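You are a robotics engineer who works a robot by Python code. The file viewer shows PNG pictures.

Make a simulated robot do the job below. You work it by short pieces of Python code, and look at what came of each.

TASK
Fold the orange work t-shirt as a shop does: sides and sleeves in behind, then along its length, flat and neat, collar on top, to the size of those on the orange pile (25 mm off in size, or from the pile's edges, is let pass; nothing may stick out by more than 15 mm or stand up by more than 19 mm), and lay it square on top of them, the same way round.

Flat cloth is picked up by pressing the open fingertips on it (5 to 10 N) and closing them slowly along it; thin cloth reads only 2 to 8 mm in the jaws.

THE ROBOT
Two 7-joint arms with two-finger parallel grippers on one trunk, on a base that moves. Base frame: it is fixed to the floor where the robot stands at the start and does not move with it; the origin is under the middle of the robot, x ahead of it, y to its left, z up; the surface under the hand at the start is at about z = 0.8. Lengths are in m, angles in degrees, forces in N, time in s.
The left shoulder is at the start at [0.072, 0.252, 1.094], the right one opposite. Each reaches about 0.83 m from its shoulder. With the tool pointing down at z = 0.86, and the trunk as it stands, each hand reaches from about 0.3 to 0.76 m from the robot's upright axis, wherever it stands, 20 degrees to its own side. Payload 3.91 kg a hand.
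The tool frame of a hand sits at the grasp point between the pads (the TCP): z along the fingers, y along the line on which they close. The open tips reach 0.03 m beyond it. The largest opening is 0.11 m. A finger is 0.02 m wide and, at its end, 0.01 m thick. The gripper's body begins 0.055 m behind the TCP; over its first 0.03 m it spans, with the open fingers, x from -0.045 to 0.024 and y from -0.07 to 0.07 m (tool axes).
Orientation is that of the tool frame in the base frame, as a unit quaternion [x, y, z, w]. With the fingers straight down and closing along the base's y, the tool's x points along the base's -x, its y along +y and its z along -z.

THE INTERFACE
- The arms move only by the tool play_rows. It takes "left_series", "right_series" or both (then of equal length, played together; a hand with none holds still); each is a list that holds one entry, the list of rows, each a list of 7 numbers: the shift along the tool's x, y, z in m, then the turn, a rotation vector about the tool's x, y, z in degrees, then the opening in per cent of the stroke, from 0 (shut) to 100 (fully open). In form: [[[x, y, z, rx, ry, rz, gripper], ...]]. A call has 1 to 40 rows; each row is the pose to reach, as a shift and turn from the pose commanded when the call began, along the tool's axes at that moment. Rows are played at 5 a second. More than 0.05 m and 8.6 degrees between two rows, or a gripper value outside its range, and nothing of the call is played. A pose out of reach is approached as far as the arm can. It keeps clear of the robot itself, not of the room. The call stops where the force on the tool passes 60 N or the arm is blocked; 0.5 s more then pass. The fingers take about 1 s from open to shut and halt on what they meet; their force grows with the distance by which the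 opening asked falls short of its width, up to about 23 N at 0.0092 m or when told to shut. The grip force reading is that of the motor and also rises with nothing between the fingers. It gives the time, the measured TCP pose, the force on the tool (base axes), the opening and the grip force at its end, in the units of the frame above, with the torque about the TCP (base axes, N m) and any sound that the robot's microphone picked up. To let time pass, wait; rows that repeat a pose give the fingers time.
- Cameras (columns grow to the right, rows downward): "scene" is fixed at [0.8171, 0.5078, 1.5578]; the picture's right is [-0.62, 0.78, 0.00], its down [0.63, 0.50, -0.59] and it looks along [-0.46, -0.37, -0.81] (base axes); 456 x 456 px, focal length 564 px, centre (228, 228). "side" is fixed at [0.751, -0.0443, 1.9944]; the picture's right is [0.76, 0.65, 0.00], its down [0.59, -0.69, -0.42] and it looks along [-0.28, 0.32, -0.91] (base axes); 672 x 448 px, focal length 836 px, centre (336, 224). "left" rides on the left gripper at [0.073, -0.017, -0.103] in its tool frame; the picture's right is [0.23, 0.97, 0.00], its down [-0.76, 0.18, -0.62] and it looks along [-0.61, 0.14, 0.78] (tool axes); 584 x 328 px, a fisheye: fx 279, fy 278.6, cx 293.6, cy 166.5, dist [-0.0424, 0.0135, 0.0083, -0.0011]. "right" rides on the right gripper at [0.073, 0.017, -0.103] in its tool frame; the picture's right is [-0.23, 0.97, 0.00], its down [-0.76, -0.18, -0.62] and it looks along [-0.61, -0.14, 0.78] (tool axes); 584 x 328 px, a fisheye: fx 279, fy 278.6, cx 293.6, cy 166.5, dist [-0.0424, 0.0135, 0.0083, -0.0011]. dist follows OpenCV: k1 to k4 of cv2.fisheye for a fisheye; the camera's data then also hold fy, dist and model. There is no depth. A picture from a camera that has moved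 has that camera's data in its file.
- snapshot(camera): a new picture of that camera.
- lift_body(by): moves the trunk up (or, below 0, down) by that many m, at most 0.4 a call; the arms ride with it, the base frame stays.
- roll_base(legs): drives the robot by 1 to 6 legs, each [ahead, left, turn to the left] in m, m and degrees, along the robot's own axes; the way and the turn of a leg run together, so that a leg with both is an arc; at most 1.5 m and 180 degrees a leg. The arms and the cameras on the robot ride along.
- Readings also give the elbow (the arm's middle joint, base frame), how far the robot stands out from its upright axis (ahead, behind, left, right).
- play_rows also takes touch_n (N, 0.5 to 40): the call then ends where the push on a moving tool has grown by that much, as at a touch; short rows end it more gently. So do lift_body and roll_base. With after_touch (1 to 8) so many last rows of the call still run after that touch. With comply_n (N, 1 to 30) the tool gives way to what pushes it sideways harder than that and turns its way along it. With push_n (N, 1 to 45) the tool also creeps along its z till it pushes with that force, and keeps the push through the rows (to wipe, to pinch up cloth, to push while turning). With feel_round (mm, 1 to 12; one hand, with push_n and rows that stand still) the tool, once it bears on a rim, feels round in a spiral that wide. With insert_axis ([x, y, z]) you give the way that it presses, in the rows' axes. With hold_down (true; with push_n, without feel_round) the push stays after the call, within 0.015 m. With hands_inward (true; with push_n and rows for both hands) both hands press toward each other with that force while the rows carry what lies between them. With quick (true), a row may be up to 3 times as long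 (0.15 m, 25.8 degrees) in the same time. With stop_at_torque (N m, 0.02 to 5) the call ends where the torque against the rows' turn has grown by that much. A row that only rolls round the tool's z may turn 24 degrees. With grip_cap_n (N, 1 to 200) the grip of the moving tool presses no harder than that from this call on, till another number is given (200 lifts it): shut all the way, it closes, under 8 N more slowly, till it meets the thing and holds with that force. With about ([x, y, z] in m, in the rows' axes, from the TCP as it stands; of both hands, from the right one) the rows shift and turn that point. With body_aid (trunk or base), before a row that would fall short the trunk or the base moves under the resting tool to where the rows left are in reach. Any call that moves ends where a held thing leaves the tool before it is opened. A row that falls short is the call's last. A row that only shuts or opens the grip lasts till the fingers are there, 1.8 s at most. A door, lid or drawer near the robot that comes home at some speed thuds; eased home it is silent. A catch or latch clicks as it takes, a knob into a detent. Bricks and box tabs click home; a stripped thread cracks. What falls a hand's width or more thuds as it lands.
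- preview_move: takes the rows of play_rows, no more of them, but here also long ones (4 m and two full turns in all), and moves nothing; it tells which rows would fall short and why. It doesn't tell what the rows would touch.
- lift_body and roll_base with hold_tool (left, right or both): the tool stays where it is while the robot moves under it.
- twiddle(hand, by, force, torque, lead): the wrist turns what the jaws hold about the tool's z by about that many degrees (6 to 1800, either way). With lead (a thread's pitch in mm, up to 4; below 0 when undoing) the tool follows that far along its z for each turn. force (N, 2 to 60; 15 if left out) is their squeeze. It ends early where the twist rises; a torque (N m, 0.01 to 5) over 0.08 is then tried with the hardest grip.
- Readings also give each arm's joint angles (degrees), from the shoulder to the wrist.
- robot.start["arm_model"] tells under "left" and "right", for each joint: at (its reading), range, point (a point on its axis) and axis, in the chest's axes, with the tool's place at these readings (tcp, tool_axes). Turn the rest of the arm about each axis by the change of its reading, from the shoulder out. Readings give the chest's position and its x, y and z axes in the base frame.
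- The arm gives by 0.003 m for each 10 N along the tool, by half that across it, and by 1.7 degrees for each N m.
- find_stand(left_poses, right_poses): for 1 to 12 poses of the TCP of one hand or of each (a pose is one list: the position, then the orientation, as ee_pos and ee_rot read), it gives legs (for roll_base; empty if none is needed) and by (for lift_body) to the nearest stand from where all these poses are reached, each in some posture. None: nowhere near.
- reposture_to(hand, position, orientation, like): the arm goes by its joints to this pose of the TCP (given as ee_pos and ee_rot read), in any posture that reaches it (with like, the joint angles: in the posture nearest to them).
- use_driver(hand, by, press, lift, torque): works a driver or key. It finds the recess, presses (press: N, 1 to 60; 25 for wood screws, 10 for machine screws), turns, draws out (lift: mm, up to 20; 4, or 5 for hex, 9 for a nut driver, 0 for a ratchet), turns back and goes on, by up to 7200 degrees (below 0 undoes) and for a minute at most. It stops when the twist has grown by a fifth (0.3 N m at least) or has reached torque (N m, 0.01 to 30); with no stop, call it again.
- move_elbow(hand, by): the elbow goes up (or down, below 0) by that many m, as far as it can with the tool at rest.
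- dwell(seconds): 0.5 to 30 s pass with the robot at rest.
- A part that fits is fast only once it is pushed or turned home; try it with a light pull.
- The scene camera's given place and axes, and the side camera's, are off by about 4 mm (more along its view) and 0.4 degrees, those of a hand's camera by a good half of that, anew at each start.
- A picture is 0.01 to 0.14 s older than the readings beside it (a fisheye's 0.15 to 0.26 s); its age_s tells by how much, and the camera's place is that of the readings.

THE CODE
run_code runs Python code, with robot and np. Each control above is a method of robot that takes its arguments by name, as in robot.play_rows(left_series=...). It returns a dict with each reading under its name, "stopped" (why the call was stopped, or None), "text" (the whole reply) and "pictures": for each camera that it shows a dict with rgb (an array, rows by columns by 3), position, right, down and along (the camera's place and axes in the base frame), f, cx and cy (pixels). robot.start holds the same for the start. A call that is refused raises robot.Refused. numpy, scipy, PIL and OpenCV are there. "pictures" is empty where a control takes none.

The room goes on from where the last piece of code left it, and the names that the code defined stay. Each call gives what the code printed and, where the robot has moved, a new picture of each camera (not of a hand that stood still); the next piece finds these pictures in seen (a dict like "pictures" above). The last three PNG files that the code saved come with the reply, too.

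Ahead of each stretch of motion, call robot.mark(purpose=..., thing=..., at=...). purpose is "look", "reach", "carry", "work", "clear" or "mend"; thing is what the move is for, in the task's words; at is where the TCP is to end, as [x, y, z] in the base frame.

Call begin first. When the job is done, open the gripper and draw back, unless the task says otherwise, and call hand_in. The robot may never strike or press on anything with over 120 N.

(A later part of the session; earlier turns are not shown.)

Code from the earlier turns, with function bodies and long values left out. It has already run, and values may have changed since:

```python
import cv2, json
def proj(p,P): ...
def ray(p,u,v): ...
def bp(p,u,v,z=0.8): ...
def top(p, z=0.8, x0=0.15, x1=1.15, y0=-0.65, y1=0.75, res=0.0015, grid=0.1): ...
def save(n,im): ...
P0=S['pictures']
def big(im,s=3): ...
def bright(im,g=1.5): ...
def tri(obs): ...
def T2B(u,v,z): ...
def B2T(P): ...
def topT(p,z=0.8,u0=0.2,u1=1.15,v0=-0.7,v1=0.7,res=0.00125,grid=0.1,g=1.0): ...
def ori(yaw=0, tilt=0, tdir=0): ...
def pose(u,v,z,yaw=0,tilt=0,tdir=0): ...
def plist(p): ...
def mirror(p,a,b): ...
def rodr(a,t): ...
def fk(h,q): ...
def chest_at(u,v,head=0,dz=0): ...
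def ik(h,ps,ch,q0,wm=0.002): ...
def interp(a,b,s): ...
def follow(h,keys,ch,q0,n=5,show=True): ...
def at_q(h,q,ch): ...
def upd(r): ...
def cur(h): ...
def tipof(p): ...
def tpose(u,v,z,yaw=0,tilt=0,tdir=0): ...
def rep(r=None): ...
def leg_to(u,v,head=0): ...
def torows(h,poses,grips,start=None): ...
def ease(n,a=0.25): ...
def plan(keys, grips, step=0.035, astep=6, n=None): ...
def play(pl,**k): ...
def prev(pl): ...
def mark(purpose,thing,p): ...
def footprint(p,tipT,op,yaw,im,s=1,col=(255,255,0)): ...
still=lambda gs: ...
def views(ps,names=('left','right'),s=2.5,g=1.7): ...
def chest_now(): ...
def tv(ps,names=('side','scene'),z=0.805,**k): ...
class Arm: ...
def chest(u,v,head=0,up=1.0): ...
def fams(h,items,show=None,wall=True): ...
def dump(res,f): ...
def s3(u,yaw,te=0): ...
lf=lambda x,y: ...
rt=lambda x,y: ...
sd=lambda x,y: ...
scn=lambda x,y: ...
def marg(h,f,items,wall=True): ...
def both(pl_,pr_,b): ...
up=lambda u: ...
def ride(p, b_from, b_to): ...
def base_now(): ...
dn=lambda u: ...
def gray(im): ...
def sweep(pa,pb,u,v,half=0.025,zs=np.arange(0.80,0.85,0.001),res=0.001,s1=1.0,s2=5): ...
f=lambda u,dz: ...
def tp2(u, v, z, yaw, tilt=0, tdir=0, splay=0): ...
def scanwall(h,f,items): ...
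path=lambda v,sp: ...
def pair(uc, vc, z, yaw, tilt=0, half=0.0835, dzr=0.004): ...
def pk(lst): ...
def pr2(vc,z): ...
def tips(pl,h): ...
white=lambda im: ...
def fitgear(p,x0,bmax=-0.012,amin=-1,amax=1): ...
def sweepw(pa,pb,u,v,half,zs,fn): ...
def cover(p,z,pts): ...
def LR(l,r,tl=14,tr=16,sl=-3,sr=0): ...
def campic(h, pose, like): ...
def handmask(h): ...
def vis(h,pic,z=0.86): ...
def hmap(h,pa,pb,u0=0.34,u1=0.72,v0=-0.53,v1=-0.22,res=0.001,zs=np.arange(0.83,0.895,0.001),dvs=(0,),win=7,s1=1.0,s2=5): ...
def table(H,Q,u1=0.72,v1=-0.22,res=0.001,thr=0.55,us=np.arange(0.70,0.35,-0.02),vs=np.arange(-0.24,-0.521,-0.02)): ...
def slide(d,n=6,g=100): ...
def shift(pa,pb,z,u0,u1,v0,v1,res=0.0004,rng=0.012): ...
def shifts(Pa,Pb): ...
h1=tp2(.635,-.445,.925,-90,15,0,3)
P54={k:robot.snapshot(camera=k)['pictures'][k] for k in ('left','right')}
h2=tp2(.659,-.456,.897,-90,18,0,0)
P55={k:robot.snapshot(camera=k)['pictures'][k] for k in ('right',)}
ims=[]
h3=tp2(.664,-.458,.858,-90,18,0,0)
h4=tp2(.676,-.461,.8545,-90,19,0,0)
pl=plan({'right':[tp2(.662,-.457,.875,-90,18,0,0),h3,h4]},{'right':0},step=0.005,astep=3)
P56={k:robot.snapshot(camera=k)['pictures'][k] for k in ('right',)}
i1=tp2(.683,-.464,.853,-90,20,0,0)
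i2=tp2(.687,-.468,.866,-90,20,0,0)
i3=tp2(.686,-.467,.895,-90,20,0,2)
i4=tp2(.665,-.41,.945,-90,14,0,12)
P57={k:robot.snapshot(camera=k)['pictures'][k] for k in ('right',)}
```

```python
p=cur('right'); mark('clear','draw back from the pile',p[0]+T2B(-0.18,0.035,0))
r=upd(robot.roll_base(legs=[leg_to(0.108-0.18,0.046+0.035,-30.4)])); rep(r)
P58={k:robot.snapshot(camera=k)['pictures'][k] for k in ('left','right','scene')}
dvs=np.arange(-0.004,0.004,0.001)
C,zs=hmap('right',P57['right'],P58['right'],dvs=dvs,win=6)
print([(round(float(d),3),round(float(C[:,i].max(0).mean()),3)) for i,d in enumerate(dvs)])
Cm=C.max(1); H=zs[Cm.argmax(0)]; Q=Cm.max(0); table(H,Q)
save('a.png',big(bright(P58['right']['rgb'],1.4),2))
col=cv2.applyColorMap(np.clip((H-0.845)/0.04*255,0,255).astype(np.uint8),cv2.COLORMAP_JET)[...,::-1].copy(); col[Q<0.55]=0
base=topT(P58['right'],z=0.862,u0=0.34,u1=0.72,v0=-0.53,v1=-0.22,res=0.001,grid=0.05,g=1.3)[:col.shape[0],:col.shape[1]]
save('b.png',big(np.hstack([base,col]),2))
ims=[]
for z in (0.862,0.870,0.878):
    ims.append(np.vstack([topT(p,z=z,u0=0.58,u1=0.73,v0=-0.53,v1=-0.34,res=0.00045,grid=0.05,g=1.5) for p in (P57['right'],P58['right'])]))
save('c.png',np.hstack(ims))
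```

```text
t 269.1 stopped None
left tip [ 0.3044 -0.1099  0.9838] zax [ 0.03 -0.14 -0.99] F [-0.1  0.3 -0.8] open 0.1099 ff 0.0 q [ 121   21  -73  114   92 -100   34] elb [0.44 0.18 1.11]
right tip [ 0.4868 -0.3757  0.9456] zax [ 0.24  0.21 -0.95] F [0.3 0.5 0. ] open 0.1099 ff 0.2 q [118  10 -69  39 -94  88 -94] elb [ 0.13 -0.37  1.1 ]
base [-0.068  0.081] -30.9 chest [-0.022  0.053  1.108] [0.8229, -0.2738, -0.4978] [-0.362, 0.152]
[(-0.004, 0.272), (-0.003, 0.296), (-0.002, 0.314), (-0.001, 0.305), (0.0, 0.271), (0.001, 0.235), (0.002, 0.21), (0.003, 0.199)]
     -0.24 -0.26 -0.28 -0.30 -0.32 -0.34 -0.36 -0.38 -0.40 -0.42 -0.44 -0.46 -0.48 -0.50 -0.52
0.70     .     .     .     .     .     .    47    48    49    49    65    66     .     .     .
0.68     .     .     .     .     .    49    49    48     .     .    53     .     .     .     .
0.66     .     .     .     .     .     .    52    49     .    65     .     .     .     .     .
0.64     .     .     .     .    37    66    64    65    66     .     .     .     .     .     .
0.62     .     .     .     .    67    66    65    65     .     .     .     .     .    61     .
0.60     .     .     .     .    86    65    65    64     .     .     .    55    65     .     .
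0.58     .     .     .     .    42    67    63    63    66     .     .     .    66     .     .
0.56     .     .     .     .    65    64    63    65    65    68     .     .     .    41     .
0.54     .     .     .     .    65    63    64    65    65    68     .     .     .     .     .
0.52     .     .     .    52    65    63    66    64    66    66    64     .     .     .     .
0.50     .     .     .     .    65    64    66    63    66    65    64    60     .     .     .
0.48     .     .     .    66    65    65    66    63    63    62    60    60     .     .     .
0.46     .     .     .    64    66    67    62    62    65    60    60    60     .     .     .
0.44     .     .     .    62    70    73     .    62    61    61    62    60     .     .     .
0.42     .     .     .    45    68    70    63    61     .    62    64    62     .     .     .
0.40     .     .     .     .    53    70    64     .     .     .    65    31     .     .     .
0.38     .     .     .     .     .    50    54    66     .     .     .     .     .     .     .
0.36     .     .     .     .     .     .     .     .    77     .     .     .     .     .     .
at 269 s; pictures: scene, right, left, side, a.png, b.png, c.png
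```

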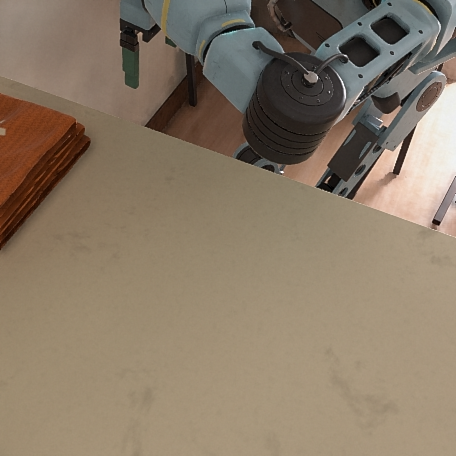

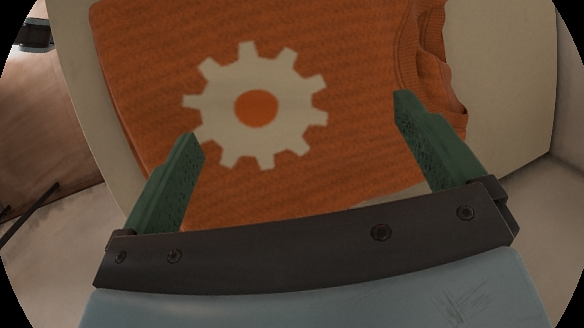

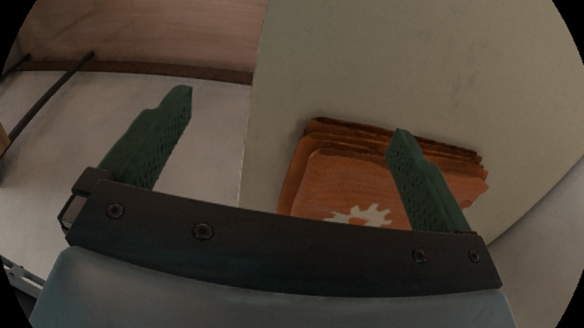

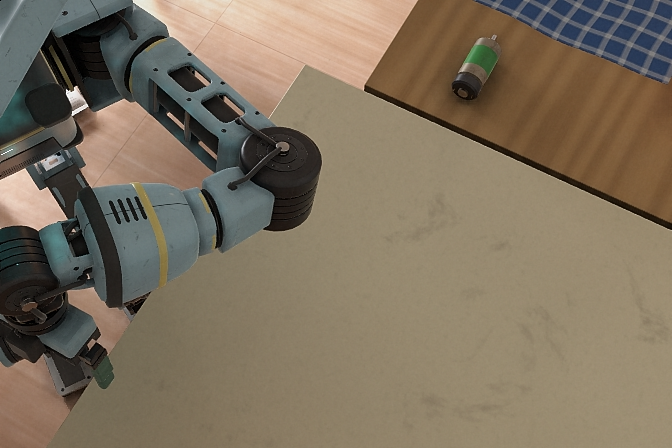

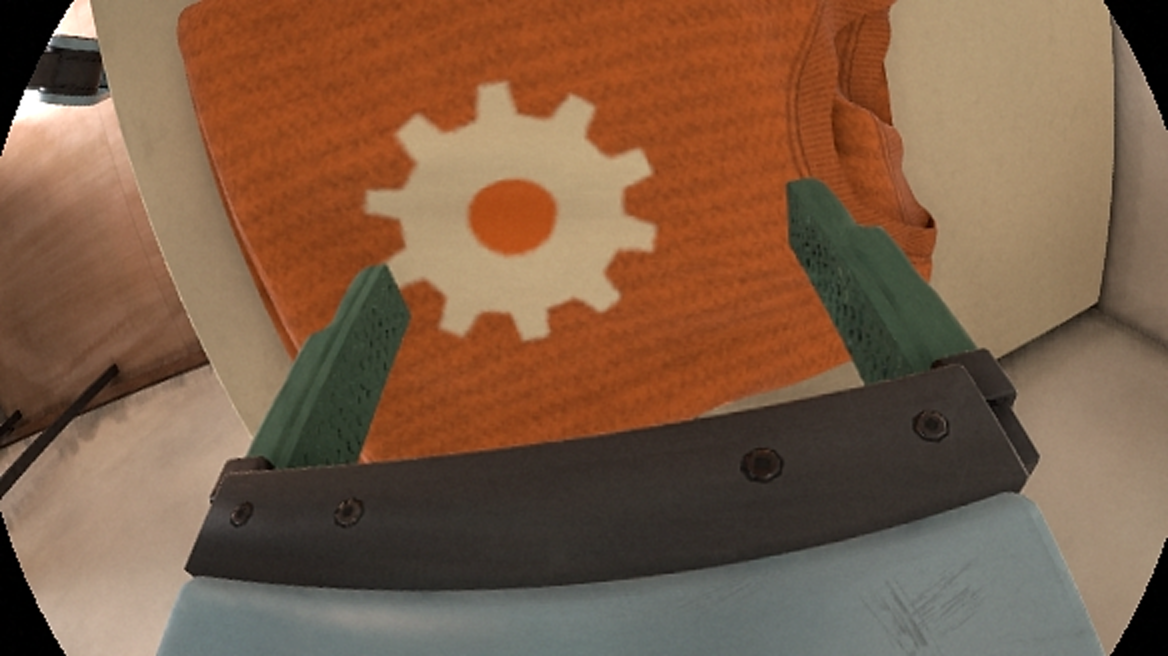

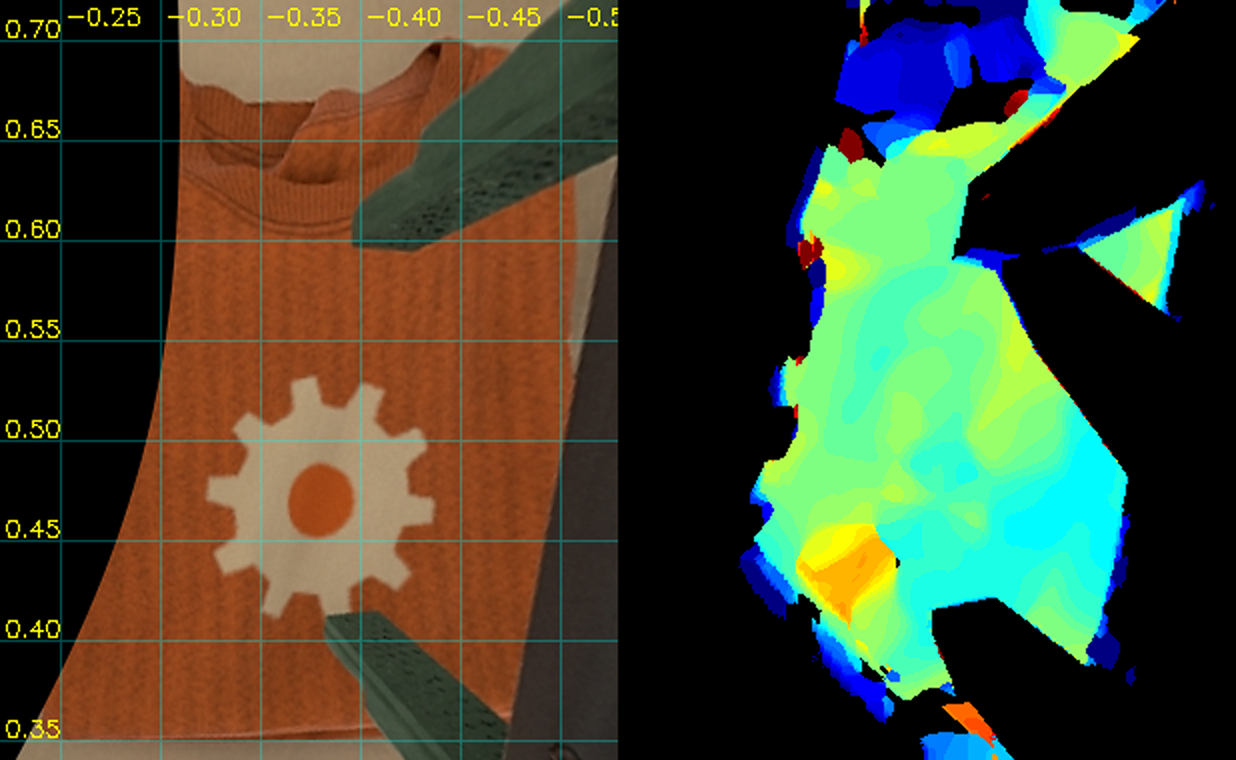

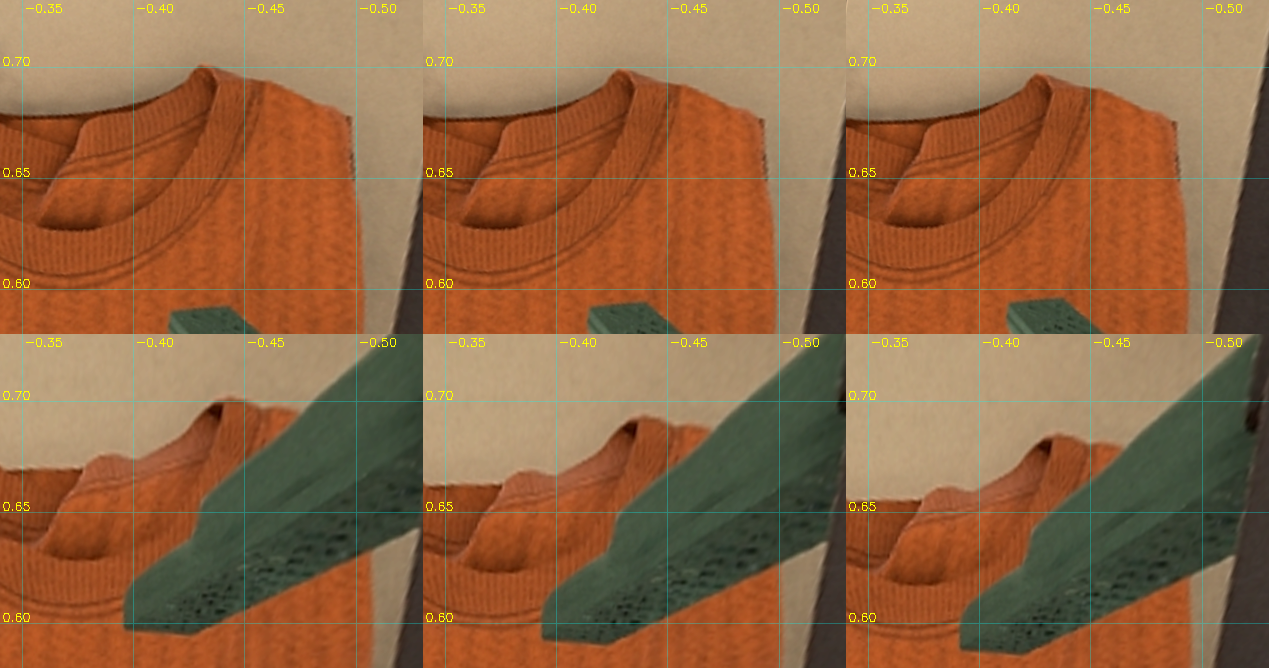

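```python
w=tp2(.30,-.335,1.0,-90,6,0,8)
ch=chest_now(); sw=scanwall('right',0,[(interp(cur('right'),w,s),ch) for s in (0.5,1)]); print(sw)
pl=plan({'right':[w]},{'right':100},step=0.025,astep=4)
t=robot.preview_move(**pl)['text']; print(t)
if min(sw[1])>-0.53 and 'every row is in reach' in t:
    mark('clear','draw back from the pile',w)
    r=play(pl)
    P59={k:robot.snapshot(camera=k)['pictures'][k] for k in ('left','right','scene')}
    save('a.png',big(bright(P59['right']['rgb'],1.4),2))
    save('b.png',np.hstack([topT(P0['right'],z=0.83,u0=0.3,u1=0.76,v0=-0.56,v1=-0.18,res=0.0006,grid=0.05,g=1.4),topT(P59['right'],z=0.863,u0=0.3,u1=0.76,v0=-0.56,v1=-0.18,res=0.0006,grid=0.05,g=1.3)]))
    save('c.png',np.vstack([topT(P59['right'],z=z,u0=0.32,u1=0.39,v0=-0.54,v1=-0.22,res=0.0003,grid=0.02,g=1.5)[:233] for z in (0.824,0.85)]))
```

```text
([35, 29], [-0.44, -0.48])
every row is in reach
t 271.7 stopped None
left tip [ 0.3051 -0.1101  0.9831] zax [ 0.03 -0.14 -0.99] F [ 0.3 -0.4 -1. ] open 0.1099 ff 0.1 q [ 121   21  -73  114   92 -100   34] elb [0.44 0.18 1.11]
right tip [ 0.3002 -0.3349  0.9999] zax [ 0.11  0.14 -0.98] F [ 0.5  0.6 -0.2] open 0.1099 ff 0.0 q [118  38 -68  97 -84 102 -61] elb [ 0.01 -0.47  1.1 ]
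base [-0.068  0.081] -30.9 chest [-0.022  0.053  1.109] [0.8229, -0.2739, -0.4978] [-0.362, 0.152]
at 272 s; pictures: scene, right, side, a.png, b.png, c.png
```

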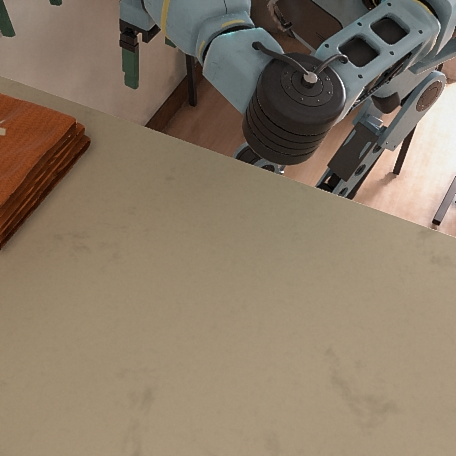

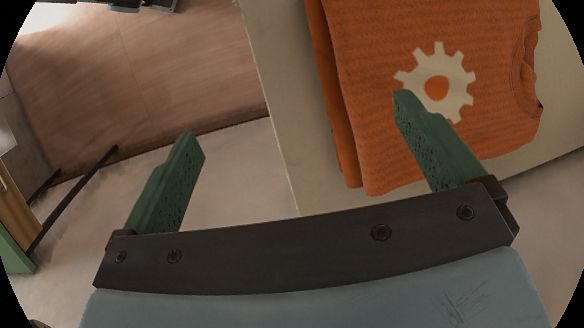

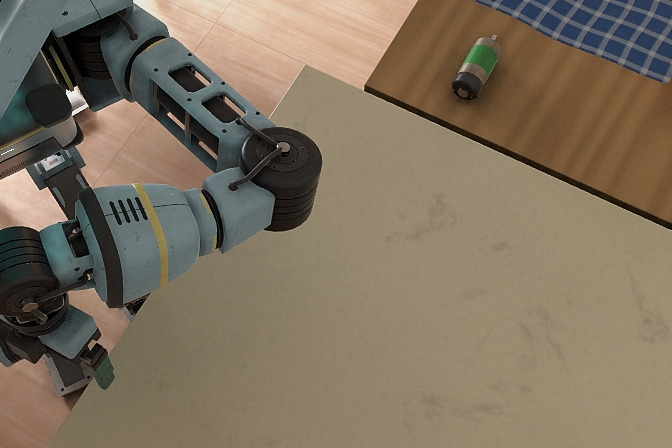

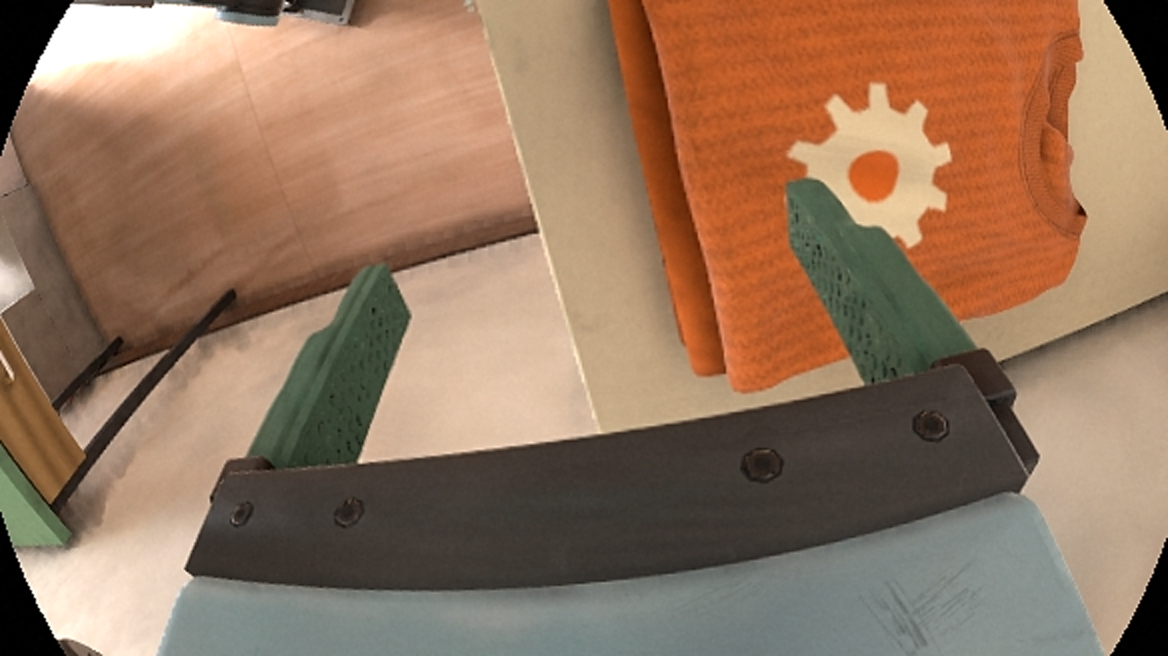

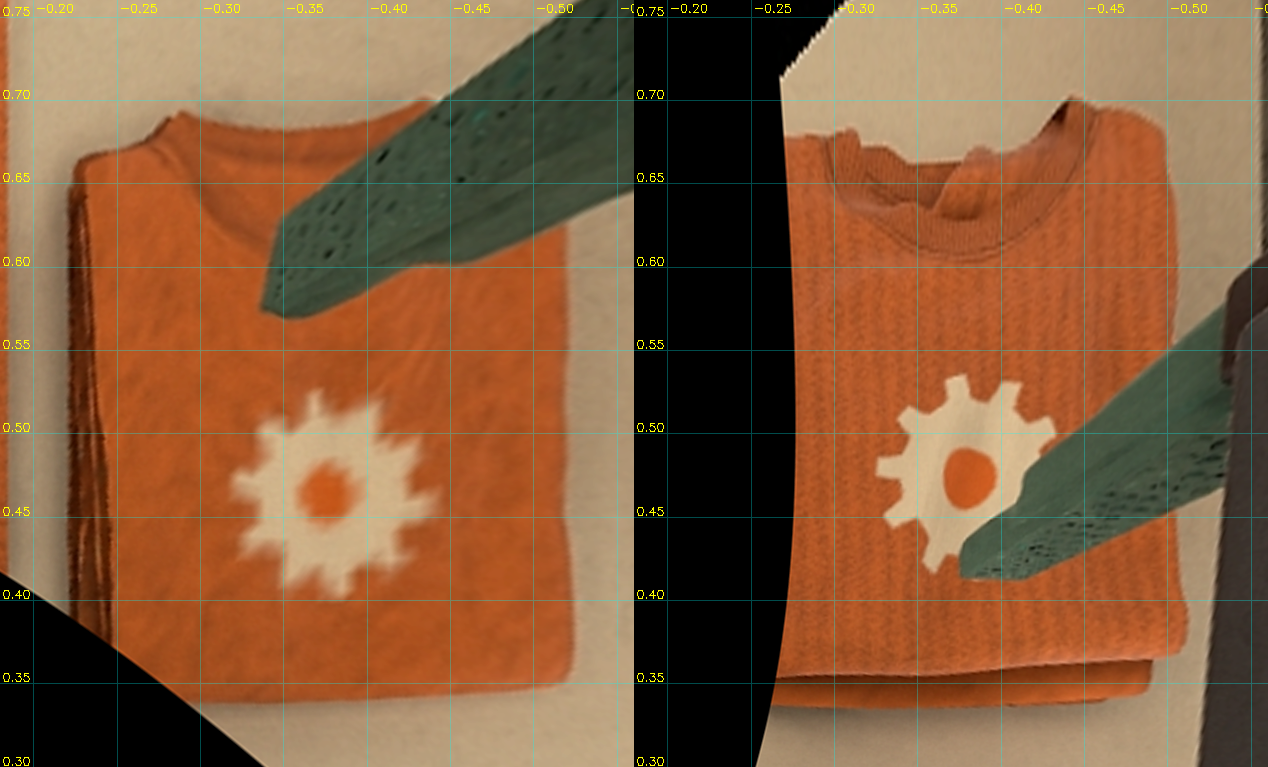

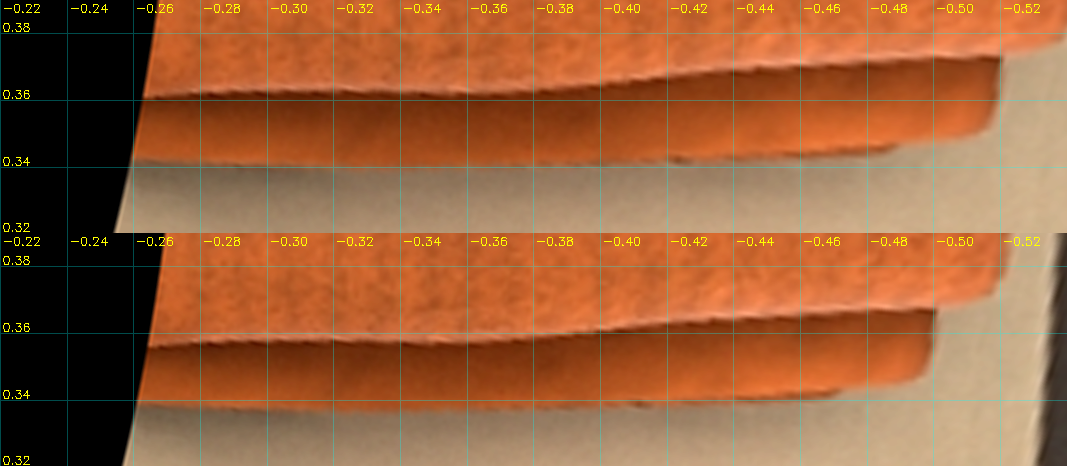

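Request:
hand_in()

```text
Handed in.
```

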